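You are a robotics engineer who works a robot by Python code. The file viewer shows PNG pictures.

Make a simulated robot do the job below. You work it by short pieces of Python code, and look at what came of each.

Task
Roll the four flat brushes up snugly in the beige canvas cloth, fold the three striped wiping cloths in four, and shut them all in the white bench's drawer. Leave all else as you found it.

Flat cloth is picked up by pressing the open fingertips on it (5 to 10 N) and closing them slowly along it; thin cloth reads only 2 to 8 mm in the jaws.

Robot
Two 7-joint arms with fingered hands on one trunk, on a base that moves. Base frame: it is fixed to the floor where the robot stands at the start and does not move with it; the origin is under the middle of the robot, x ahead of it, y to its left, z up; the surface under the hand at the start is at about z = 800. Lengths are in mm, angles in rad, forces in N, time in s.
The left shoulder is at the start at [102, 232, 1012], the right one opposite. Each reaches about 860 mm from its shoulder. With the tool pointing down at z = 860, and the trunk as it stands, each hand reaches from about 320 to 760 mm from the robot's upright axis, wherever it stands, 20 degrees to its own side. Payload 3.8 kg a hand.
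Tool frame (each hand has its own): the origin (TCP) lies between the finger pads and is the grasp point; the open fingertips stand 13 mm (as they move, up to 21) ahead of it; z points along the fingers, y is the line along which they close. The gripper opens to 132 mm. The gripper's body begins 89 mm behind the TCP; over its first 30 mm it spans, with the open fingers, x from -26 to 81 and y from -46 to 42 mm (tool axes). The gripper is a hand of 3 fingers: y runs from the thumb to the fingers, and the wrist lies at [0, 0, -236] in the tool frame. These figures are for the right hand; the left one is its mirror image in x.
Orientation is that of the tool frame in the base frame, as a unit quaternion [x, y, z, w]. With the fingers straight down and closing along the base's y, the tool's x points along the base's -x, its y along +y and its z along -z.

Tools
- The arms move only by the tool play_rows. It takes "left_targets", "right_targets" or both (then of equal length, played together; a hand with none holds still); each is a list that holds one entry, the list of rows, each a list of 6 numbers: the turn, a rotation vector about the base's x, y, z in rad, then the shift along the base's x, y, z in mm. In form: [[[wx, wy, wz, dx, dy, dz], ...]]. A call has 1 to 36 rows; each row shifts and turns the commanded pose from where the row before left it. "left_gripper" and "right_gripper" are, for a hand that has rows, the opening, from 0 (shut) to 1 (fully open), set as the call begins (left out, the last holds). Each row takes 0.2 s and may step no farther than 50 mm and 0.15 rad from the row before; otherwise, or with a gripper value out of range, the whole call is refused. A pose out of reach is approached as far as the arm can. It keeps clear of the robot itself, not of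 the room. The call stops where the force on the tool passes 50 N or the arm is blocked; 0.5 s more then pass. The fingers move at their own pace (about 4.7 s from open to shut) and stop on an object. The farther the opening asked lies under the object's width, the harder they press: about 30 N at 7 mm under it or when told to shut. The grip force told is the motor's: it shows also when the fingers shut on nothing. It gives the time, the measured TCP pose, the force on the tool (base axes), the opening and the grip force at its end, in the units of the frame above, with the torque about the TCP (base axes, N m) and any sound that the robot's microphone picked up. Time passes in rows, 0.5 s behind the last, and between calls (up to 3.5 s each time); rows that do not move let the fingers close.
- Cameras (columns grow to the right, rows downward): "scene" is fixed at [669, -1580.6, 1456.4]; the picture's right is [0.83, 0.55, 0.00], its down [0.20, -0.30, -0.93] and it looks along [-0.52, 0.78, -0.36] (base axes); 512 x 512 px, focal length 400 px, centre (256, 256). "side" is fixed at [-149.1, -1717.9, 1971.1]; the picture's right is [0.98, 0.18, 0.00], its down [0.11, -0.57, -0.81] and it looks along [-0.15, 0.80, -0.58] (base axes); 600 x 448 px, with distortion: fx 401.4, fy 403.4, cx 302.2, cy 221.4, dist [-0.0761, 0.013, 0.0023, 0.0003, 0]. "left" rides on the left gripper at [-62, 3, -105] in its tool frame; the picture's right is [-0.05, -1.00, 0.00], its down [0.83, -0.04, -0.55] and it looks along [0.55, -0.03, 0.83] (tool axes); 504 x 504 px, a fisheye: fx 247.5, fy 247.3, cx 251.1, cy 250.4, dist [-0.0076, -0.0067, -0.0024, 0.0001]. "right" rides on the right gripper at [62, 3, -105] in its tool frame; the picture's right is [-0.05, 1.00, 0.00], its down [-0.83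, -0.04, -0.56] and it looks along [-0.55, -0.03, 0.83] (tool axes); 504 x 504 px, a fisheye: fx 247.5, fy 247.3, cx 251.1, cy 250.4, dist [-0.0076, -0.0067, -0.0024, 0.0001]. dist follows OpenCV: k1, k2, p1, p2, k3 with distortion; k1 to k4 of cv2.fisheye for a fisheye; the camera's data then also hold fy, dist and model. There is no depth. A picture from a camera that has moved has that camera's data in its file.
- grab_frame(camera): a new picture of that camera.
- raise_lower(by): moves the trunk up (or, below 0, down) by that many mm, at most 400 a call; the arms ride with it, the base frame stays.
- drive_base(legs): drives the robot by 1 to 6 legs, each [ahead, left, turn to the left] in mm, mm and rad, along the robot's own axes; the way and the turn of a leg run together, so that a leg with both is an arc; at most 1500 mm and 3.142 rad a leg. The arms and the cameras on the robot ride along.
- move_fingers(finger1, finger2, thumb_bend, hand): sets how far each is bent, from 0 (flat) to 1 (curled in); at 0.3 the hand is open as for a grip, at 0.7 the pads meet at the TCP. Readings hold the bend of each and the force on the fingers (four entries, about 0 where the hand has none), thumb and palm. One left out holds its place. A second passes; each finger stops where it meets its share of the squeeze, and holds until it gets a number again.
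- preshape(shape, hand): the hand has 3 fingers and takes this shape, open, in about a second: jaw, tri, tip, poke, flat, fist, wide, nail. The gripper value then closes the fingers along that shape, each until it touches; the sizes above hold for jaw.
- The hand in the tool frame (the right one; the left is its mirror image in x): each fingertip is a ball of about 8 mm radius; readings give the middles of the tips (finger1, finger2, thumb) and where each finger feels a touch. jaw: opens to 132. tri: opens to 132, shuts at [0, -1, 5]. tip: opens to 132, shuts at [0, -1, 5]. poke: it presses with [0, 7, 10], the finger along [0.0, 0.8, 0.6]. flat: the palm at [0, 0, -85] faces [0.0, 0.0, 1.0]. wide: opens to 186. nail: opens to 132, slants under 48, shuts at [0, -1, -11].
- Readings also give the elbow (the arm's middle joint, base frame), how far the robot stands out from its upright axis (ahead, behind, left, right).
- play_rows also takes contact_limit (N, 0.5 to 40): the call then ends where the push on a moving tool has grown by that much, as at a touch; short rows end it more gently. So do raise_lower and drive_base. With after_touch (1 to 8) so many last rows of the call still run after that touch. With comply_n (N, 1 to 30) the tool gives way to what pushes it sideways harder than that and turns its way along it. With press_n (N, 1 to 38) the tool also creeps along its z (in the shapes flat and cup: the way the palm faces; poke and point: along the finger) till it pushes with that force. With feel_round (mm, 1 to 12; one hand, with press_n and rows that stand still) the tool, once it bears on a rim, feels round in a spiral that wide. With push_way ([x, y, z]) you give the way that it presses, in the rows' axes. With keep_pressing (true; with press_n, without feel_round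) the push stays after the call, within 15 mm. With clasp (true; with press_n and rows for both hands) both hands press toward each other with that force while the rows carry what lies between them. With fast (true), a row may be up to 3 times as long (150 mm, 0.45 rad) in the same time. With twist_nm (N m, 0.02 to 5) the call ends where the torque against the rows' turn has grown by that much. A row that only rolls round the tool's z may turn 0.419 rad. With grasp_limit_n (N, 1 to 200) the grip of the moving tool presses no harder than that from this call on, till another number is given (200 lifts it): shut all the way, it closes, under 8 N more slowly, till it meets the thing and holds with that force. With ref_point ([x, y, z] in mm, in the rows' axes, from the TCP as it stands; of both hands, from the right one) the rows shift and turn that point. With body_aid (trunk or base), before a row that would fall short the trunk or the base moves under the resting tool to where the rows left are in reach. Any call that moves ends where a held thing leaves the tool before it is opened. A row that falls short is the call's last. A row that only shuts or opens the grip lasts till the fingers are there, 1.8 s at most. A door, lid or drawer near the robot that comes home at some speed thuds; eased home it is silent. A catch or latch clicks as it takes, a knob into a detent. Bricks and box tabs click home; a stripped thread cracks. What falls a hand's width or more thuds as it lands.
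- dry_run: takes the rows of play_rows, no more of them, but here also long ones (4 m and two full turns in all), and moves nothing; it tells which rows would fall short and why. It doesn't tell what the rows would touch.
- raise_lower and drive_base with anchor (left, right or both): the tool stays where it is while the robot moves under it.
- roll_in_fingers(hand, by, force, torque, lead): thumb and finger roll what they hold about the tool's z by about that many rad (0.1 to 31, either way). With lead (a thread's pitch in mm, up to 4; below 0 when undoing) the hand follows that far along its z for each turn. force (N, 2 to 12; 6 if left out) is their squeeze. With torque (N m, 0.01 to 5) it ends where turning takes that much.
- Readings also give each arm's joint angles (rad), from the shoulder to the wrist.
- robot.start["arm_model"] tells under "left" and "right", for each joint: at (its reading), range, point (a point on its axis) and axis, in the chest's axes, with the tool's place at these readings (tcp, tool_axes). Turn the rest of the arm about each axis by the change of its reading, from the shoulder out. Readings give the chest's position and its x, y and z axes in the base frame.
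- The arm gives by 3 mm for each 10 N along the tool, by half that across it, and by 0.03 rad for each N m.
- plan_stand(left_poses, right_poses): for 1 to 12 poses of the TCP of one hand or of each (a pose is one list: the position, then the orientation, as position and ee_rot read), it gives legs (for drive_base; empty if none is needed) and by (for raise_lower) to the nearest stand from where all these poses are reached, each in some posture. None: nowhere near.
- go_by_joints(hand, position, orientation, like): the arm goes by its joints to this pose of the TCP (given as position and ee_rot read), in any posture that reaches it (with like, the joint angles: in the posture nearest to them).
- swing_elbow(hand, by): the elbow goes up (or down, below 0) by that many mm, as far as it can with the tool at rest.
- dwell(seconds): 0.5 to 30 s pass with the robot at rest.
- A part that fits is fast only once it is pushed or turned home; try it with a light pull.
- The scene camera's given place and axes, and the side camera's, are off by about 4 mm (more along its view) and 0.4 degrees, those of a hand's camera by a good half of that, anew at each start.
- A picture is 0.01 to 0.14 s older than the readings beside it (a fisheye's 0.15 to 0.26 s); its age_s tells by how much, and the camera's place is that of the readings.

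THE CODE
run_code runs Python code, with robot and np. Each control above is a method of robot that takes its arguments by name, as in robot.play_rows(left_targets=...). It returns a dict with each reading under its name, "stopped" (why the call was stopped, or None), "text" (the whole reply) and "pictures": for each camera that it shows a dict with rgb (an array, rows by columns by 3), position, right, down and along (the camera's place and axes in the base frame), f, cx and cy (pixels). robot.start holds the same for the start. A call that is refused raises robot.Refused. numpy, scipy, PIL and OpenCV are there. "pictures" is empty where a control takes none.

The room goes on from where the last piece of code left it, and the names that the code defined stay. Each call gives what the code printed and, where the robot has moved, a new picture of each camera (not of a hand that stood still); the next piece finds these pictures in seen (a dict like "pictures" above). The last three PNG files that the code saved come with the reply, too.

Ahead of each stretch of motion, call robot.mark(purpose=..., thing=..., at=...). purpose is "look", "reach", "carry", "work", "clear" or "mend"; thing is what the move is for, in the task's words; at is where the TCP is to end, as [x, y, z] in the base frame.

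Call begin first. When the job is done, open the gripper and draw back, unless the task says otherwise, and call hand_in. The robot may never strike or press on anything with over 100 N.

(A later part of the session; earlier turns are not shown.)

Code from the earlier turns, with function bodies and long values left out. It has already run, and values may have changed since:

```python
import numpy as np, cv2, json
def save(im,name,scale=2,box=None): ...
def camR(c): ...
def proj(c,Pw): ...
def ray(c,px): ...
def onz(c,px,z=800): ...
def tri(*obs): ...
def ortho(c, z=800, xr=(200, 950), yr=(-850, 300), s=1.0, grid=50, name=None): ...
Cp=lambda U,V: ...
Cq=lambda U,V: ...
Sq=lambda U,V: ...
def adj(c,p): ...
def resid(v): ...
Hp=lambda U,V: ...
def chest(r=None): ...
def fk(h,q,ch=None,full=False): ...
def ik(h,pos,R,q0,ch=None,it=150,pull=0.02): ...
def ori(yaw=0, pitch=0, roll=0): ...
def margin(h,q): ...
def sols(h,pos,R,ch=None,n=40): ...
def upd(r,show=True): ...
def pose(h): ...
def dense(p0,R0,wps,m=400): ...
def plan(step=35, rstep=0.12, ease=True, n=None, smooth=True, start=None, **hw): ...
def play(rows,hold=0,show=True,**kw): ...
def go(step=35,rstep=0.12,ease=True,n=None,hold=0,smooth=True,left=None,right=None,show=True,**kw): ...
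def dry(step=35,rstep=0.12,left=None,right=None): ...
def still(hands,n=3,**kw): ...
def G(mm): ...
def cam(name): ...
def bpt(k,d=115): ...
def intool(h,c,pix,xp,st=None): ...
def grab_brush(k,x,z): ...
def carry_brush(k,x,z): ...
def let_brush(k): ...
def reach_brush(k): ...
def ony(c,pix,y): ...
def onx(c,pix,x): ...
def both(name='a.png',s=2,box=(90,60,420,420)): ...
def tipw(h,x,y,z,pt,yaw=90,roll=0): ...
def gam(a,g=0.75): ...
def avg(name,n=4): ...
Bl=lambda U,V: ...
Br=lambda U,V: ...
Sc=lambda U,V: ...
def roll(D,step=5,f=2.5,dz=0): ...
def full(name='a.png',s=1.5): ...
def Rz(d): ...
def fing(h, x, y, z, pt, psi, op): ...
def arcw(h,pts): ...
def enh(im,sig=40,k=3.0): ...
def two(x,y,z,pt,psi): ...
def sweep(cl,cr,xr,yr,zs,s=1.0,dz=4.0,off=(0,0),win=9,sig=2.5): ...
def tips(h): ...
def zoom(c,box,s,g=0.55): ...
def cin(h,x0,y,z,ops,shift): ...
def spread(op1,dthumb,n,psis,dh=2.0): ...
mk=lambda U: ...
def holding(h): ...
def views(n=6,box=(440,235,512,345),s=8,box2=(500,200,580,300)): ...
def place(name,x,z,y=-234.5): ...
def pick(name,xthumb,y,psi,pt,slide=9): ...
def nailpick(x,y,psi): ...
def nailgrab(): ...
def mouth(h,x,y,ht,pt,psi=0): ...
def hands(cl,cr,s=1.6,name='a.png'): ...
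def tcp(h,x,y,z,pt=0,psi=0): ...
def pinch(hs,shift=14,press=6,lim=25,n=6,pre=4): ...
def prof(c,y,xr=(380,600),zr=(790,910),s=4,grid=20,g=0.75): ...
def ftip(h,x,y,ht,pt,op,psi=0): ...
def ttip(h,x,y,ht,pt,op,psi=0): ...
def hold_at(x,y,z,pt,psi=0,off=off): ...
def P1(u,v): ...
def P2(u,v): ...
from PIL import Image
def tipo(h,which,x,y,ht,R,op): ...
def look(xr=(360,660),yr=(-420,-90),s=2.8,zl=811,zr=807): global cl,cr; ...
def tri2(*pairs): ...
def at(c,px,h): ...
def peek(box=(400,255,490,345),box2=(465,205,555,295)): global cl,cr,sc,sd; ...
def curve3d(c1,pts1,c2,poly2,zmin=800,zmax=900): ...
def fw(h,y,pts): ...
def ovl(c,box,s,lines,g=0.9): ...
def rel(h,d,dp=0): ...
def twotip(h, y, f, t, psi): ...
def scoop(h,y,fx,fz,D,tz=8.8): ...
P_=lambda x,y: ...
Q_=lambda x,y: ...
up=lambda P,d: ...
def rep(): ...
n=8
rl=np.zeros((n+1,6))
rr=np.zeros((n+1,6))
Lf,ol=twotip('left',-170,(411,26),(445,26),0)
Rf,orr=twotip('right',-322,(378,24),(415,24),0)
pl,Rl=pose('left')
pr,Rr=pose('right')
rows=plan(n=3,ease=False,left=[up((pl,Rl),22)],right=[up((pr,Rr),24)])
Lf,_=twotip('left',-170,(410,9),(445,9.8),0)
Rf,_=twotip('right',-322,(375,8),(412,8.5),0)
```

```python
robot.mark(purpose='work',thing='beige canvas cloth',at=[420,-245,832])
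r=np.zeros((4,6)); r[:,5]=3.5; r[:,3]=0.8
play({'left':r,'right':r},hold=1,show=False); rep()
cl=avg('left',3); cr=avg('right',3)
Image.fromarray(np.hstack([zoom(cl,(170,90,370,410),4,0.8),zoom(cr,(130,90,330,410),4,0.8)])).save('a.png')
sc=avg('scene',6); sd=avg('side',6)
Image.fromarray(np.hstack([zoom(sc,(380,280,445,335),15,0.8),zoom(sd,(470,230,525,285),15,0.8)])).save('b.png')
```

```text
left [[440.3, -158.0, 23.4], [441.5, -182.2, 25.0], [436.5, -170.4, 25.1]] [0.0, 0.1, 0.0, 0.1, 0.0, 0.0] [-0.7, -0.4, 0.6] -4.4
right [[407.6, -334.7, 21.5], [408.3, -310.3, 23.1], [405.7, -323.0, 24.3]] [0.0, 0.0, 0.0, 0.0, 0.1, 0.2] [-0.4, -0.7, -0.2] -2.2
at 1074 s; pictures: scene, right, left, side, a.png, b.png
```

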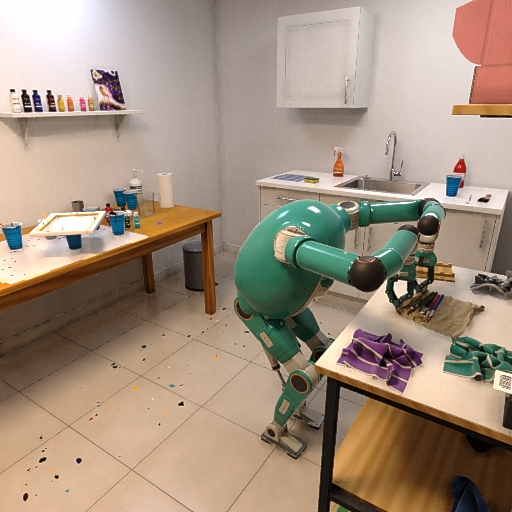

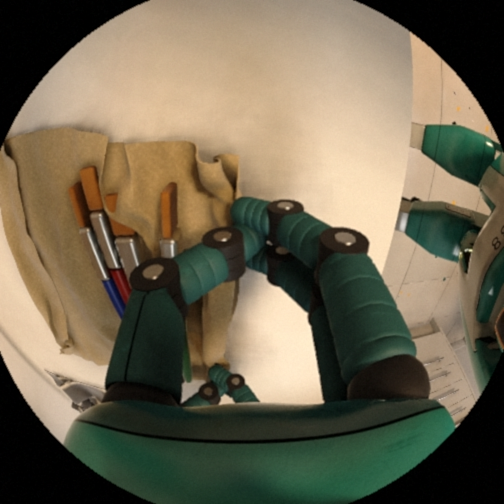

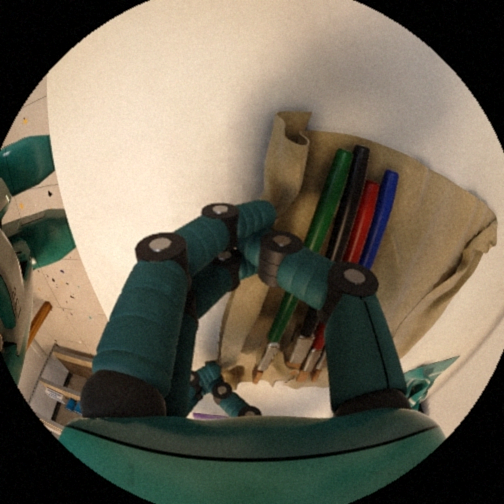

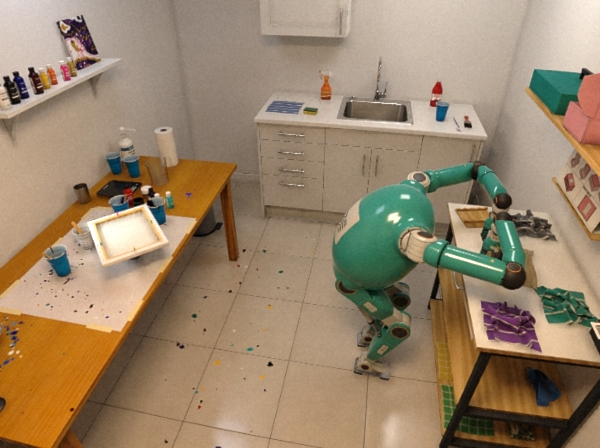

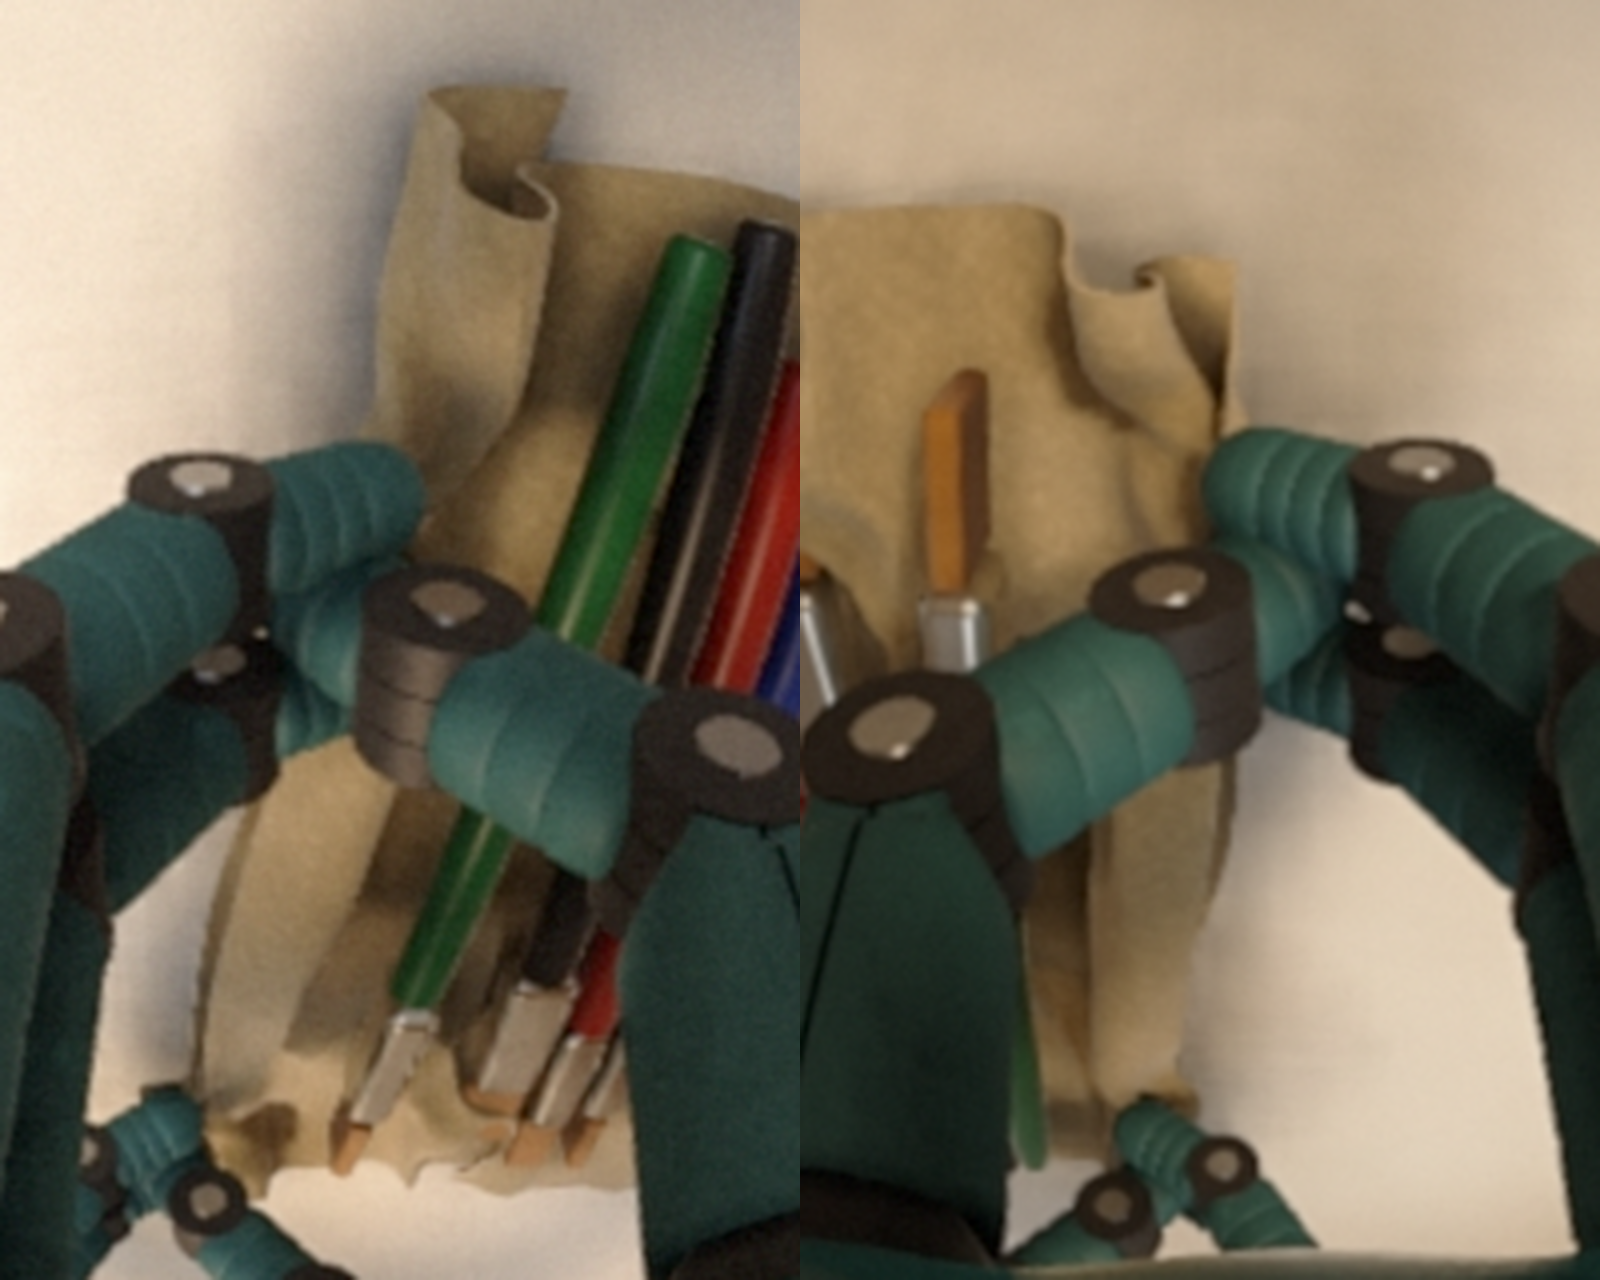

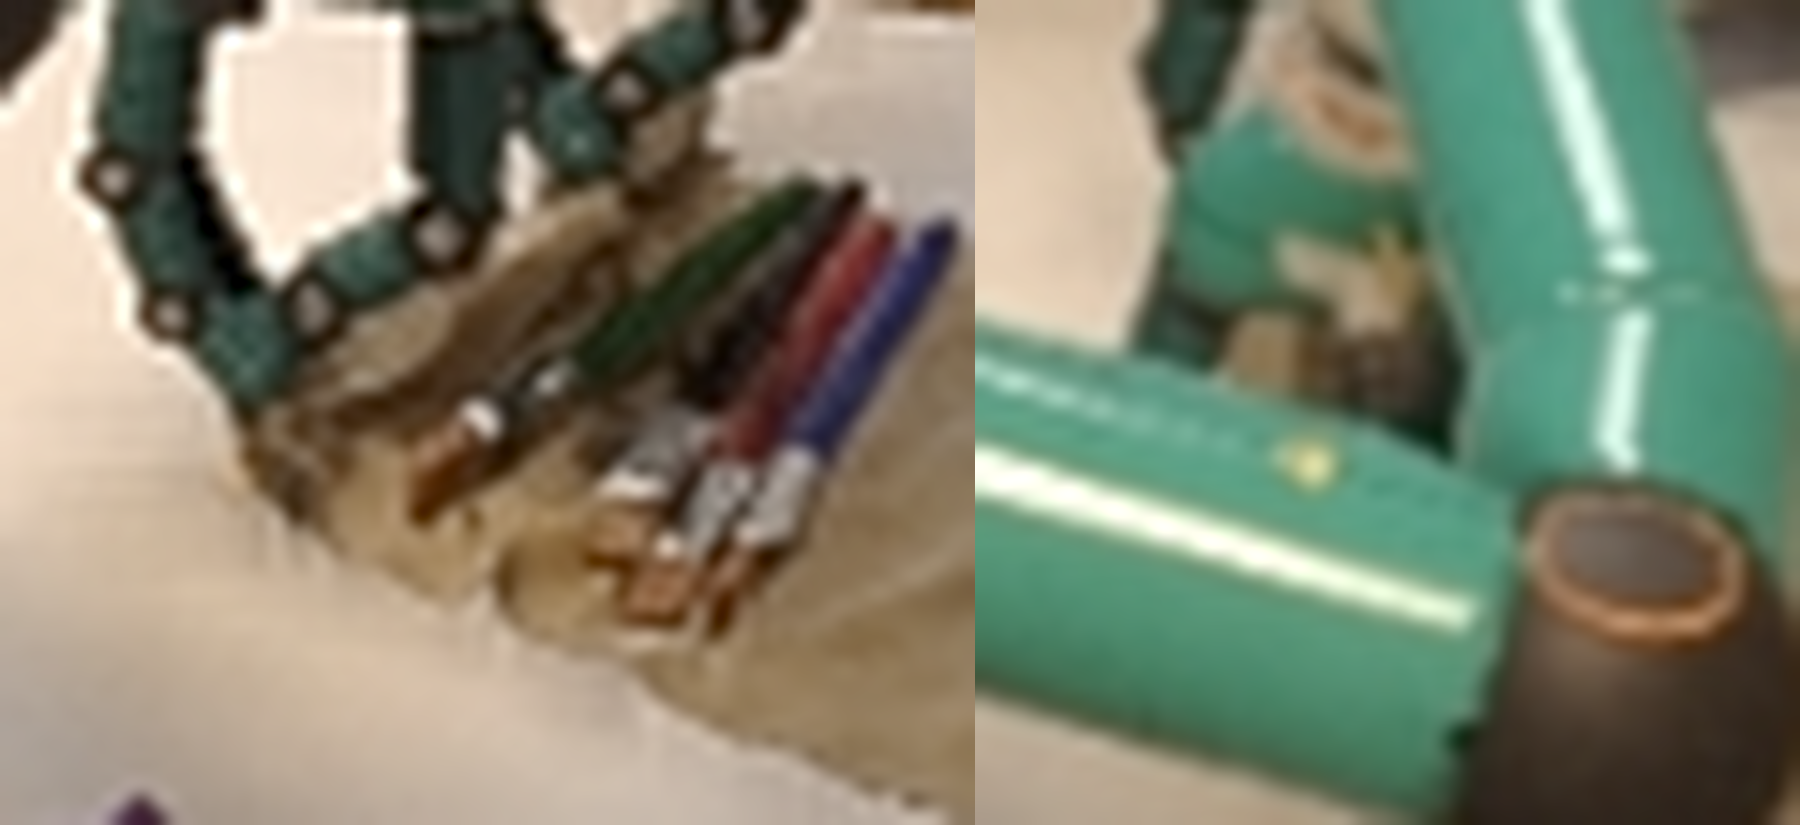

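```python
robot.mark(purpose='mend',thing='beige canvas cloth',at=[470,-230,816])
L1,ol=twotip('left',-166,(424,30),(536,29),0); R1,orr=twotip('right',-293,(393,30),(533,29),0)
print(ol,orr)
La=(np.array([445,-168,843.]),L1[1]); Ra=(np.array([415,-318,839.]),R1[1])
go(left=[La,up(L1,3),L1],right=[Ra,up(R1,3),R1],n=22,hold=1,left_gripper=G(ol),right_gripper=G(orr),show=False); rep(); look(xr=(360,580))
```

```text
95.2044641967453 123.20357138301866
left [[423.9, -153.5, 30.5], [423.7, -176.7, 29.8], [536.5, -166.2, 29.2]] [0.0, 0.1, 0.1, 0.0, 0.0, 0.1] [-0.2, -0.3, 0.6] 112.8
right [[393.0, -304.4, 30.2], [393.7, -280.7, 27.9], [533.8, -293.1, 27.9]] [0.0, 0.0, 0.0, 0.0, 0.1, 0.0] [-0.4, -0.8, -0.2] 140.5
at 1079 s; pictures: scene, right, left, side, a.png, c.png
```

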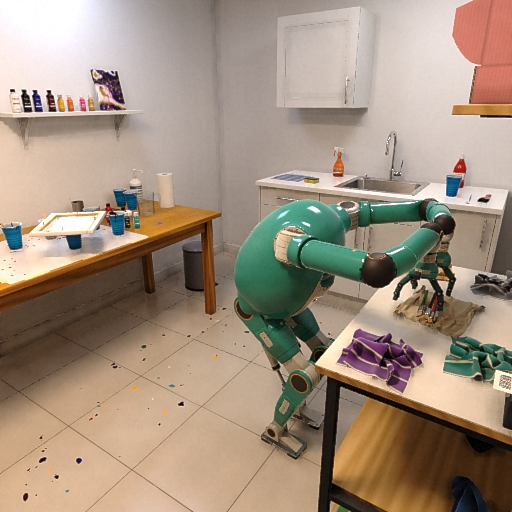

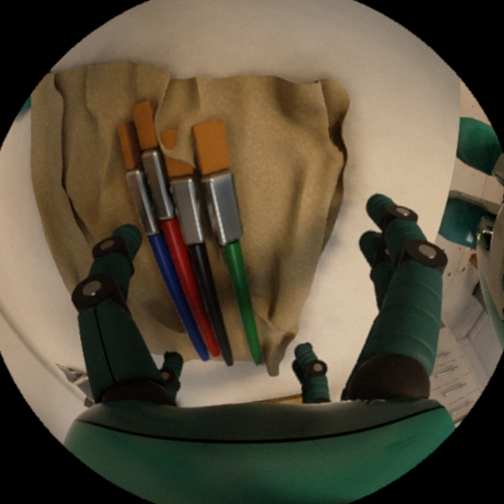

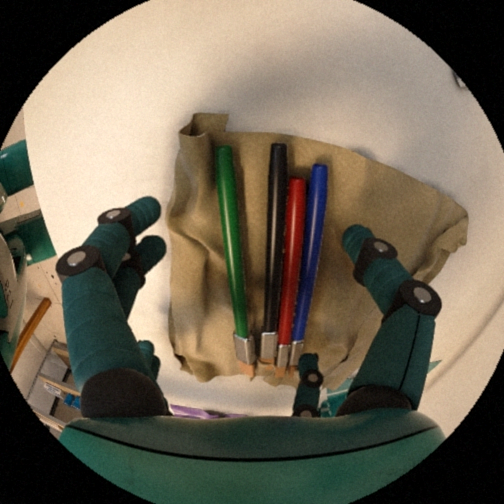

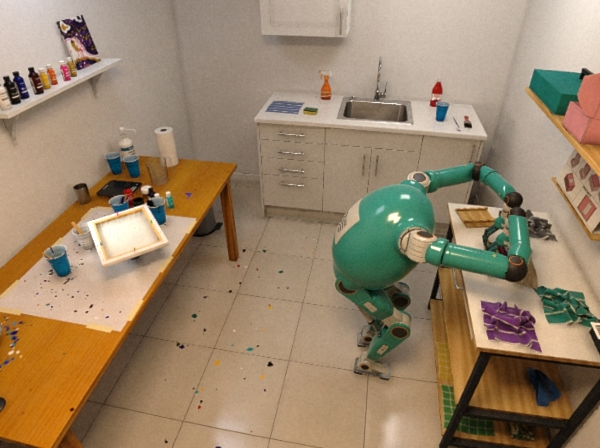

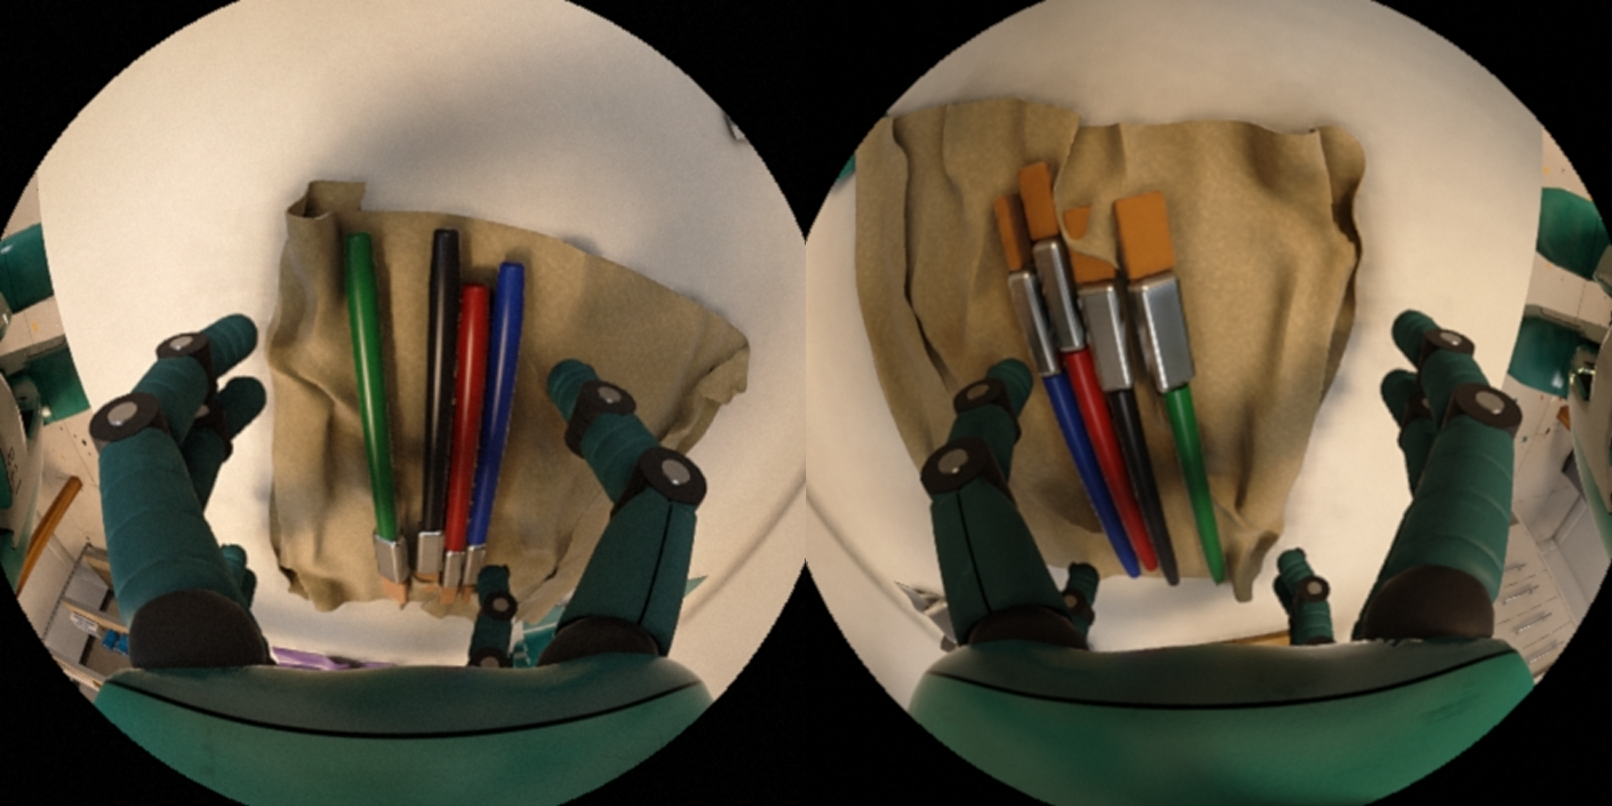

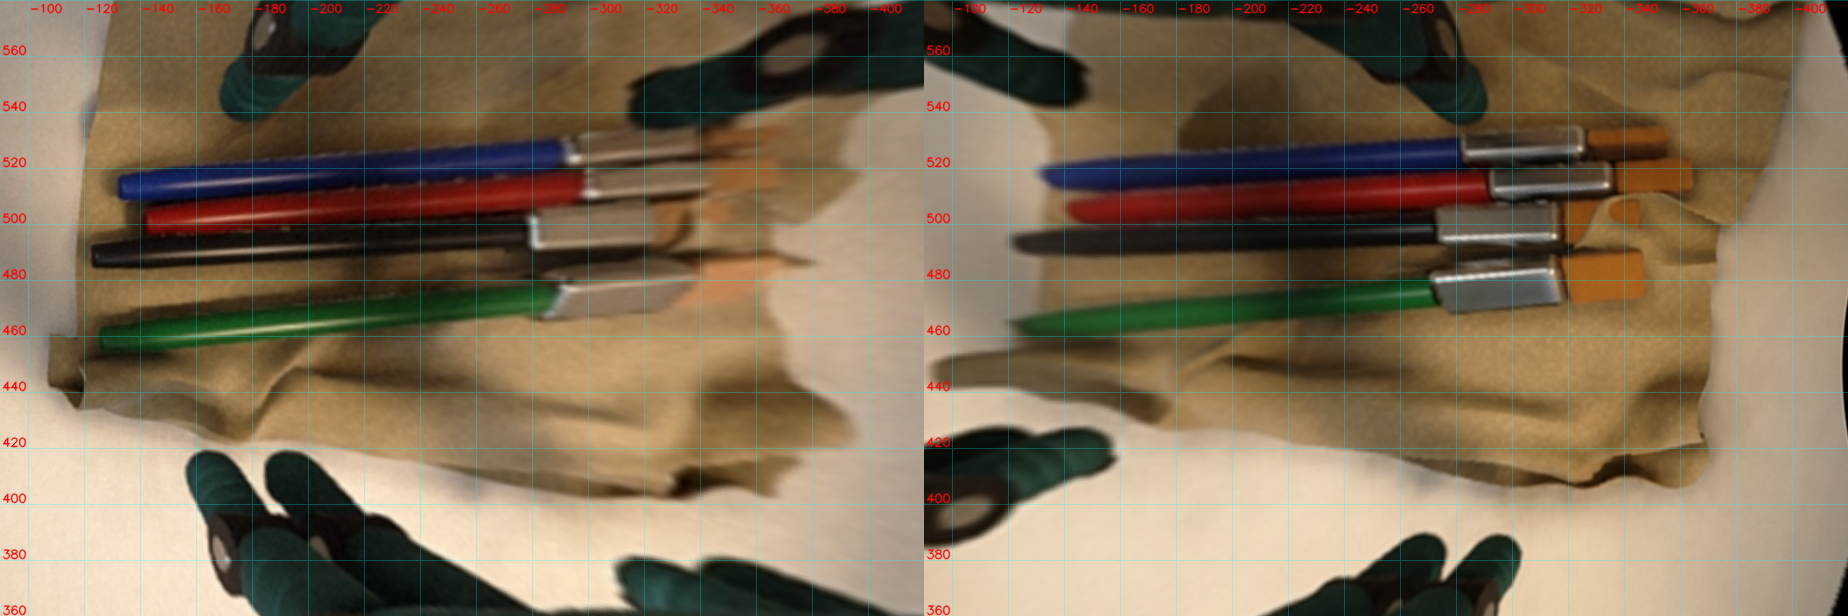

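```python
robot.mark(purpose='reach',thing='beige canvas cloth',at=[482,-224,815])
L0,ol=twotip('left',-168,(436,19),(537,24),0); R0,orr=twotip('right',-281,(418,19),(542,24),0)
L1,ol=twotip('left',-168,(436,6),(536,12.5),0); R1,orr=twotip('right',-281,(418,5.5),(541.5,12.5),0)
go(left=[L0,L1],right=[R0,R1],n=8,hold=1,left_gripper=G(ol),right_gripper=G(orr),show=False); rep(); look(xr=(360,580))
```

```text
left [[436.8, -155.7, 9.0], [437.2, -180.5, 9.0], [536.7, -168.7, 15.2]] [0.0, 0.0, 0.0, 0.0, 0.1, 0.0] [0.1, -0.2, 5.9] 99.9
right [[418.3, -294.1, 7.3], [417.2, -269.9, 7.1], [542.6, -282.0, 14.3]] [0.0, 0.0, 0.1, 0.0, 0.1, 0.1] [0.4, -1.2, 4.8] 125.0
at 1081 s; pictures: scene, right, left, side, a.png, c.png
```

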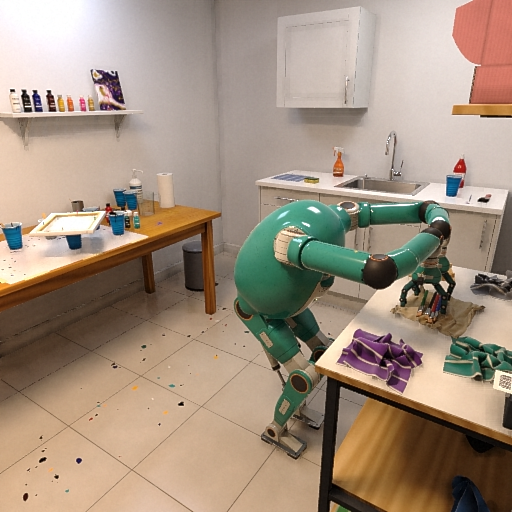

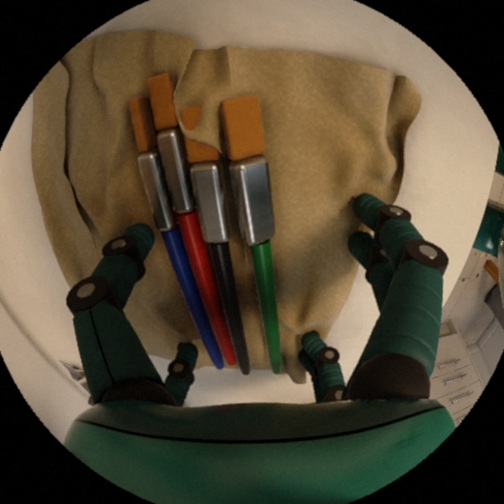

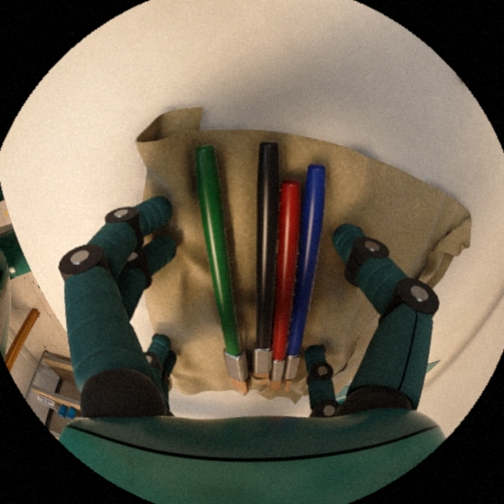

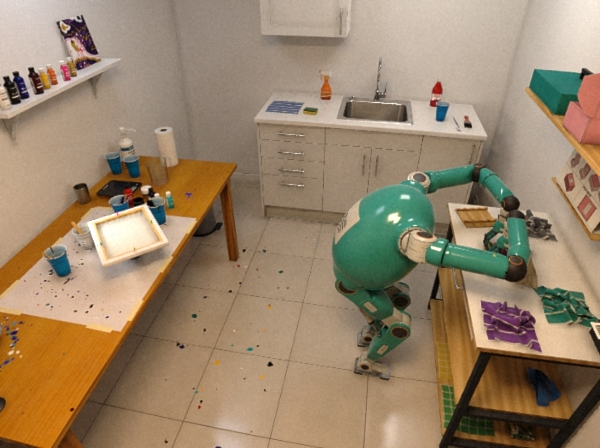

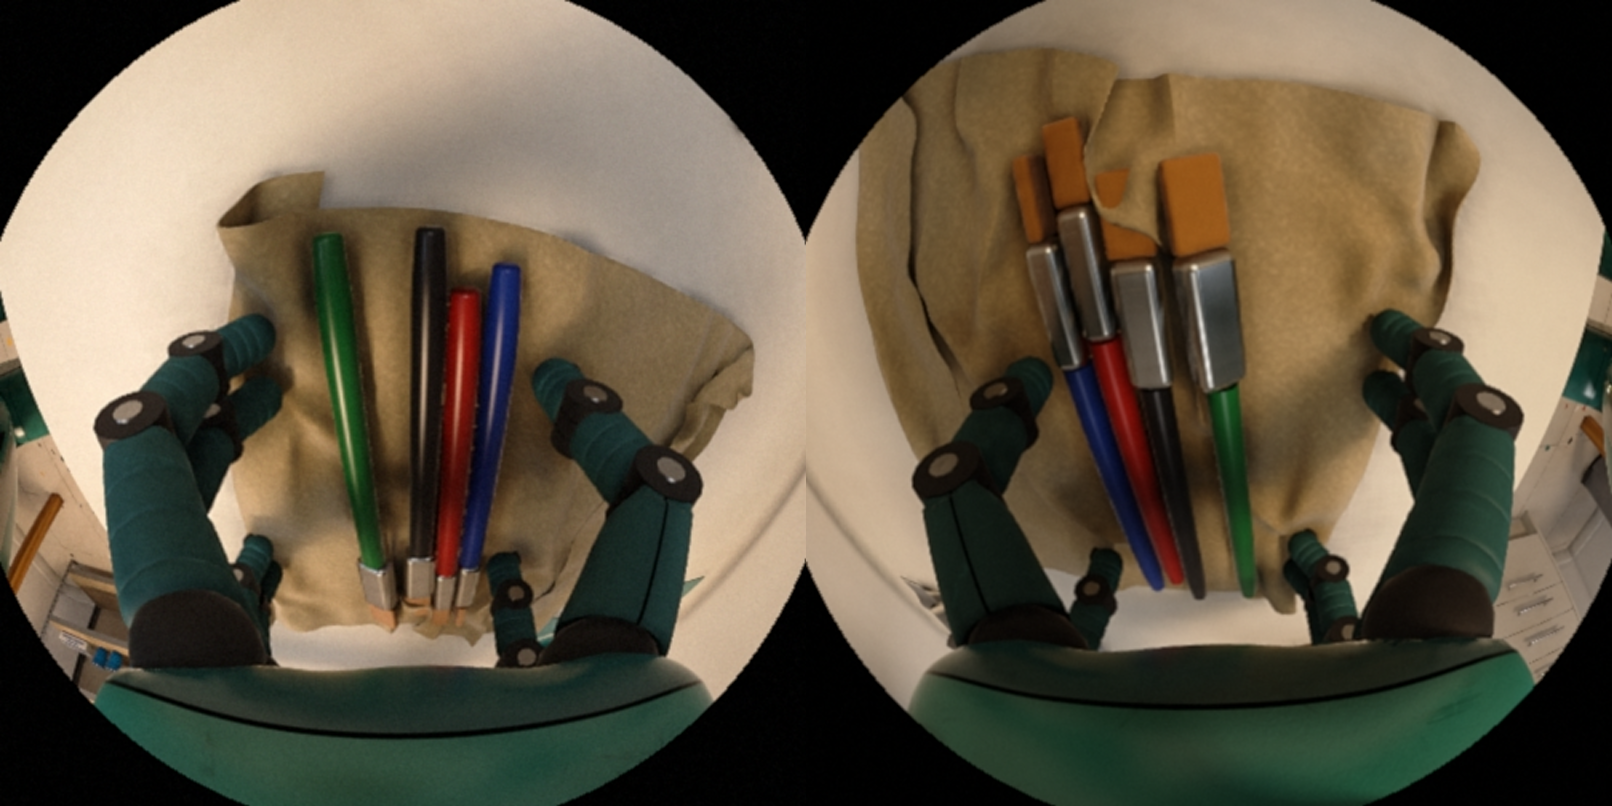

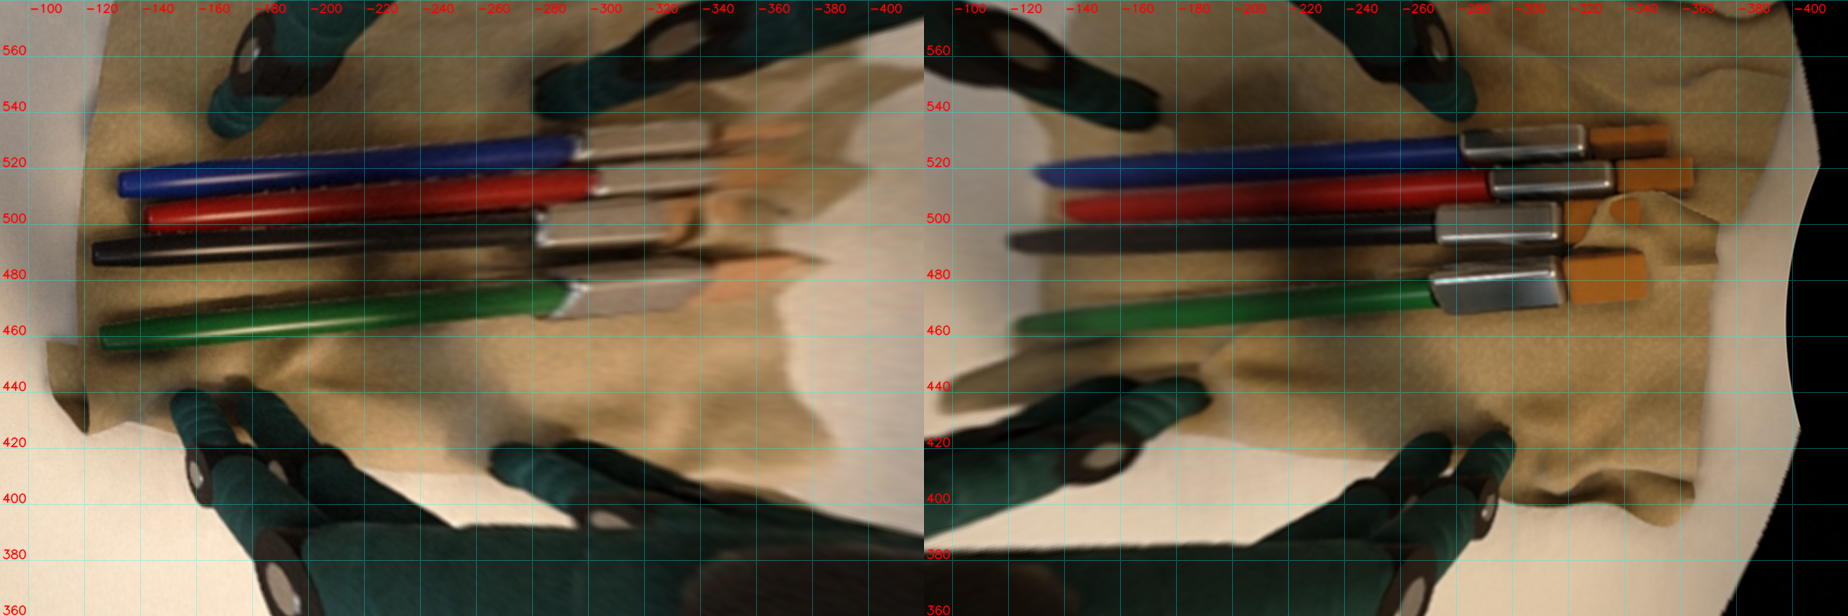

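```python
robot.mark(purpose='mend',thing='flat brushes',at=[505,-168,819])
La,_=twotip('left',-168,(440,15.5),(540,17),0)
go(left=[La],n=2,ease=False,show=False)
Lb,ol=twotip('left',-168,(475,13.5),(541,13),0)
go(left=[Lb],n=6,ease=False,hold=1,left_gripper=G(ol),show=False); rep(); look(xr=(360,580))
```

```text
left [[476.2, -157.0, 14.1], [475.8, -180.6, 14.2], [542.9, -169.2, 13.1]] [0.0, 0.1, 0.0, 0.1, 0.0, 0.0] [-1.2, -0.2, 1.1] 66.9
right [[418.3, -294.2, 7.4], [419.0, -270.2, 8.7], [542.6, -282.1, 14.6]] [0.0, 0.1, 0.0, 0.1, 0.0, 0.0] [-0.5, -0.8, 3.3] 124.2
at 1084 s; pictures: scene, left, side, a.png, c.png
```

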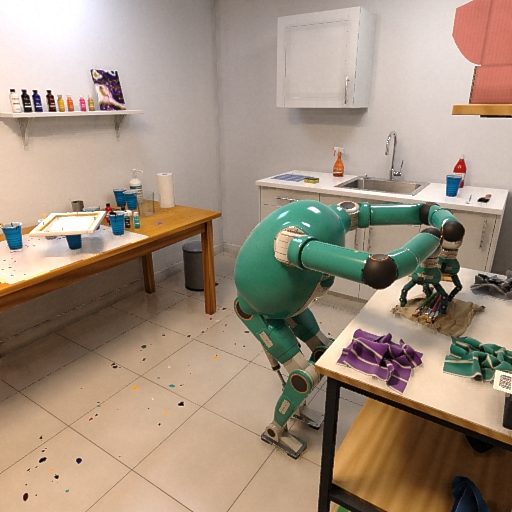

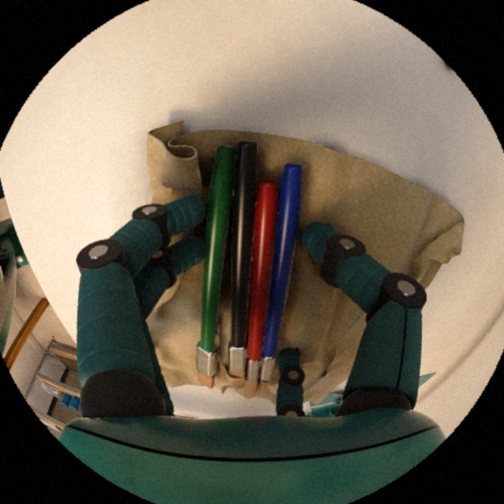

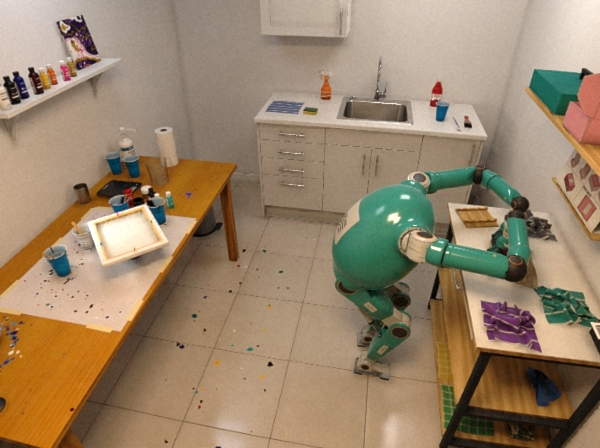

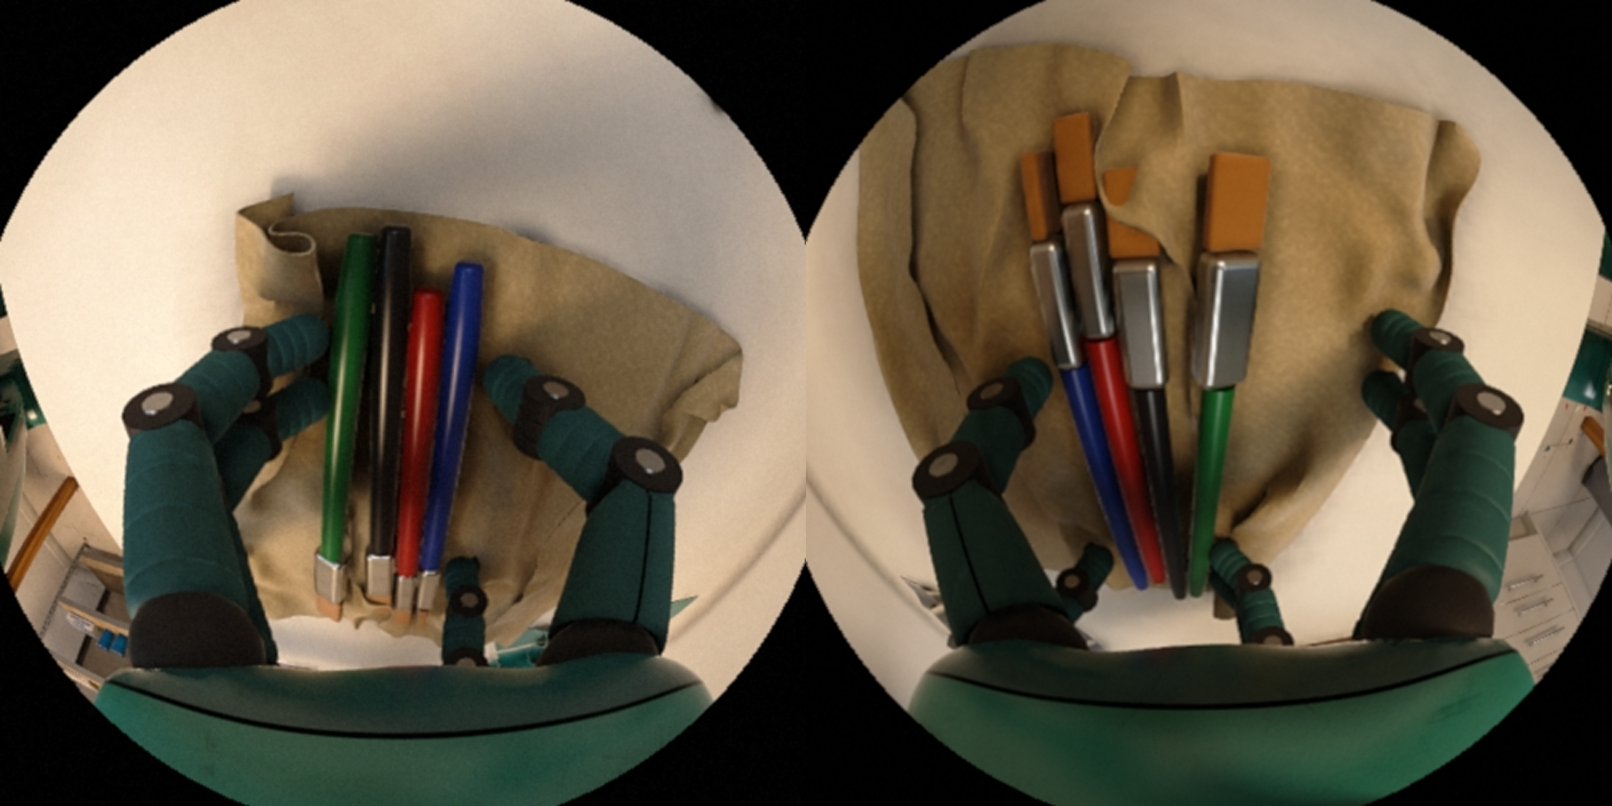

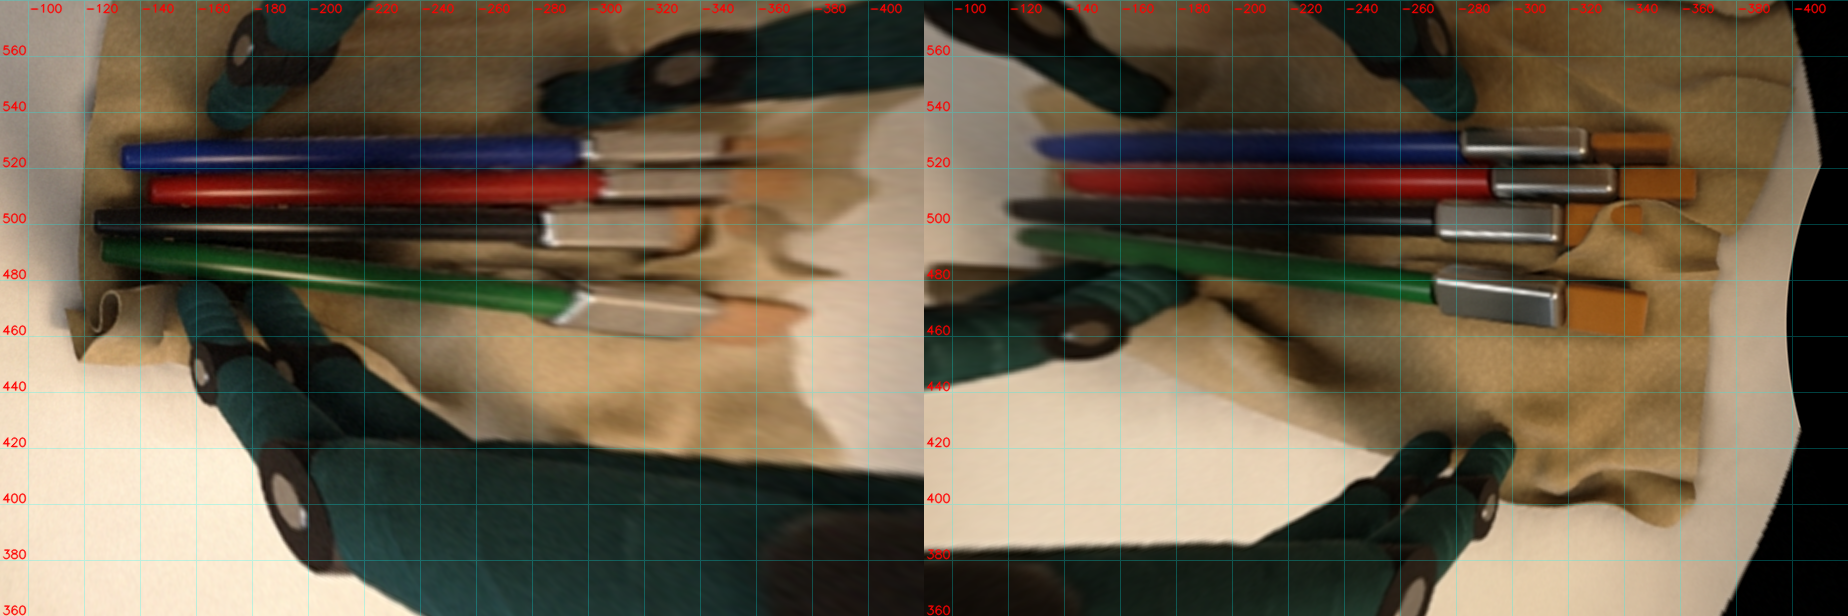

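```python
robot.mark(purpose='work',thing='beige canvas cloth',at=[500,-224,815])
La,_=twotip('left',-168,(474,24),(544,17),0)
Lb,_=twotip('left',-168,(461,23),(544,16),0)
Lc,ol=twotip('left',-168,(459,7),(543,9),0)
Ra,_=twotip('right',-281,(428,5.5),(542,10),0)
Rb,_=twotip('right',-281,(442,5.5),(542,9),0)
Rc,orr=twotip('right',-281,(456,5.5),(542,8.5),0)
rl=np.vstack([plan(n=2,ease=False,left=[La])['left'],plan(n=2,ease=False,start={'left':La},left=[Lb])['left'],plan(n=4,ease=False,start={'left':Lb},left=[Lc])['left']])
rr=np.vstack([plan(n=7,ease=False,right=[Ra,Rb,Rc])['right'],np.zeros((1,6))])
play({'left':rl,'right':rr},hold=1,left_gripper=G(ol),right_gripper=G(orr),grasp_limit_n=5,show=False); rep(); look(xr=(380,600))
```

```text
left [[458.4, -155.4, 9.0], [459.4, -180.0, 9.1], [543.5, -168.4, 12.0]] [0.1, 0.0, 0.1, 0.0, 0.0, 0.0] [-0.1, -0.1, 2.9] 84.7
right [[454.1, -291.8, 7.5], [454.3, -268.2, 9.4], [541.8, -279.6, 12.0]] [0.0, 0.1, 0.0, 0.0, 0.0, 0.1] [0.1, -0.8, 1.7] 87.7
at 1086 s; pictures: scene, right, left, side, a.png, c.png
```

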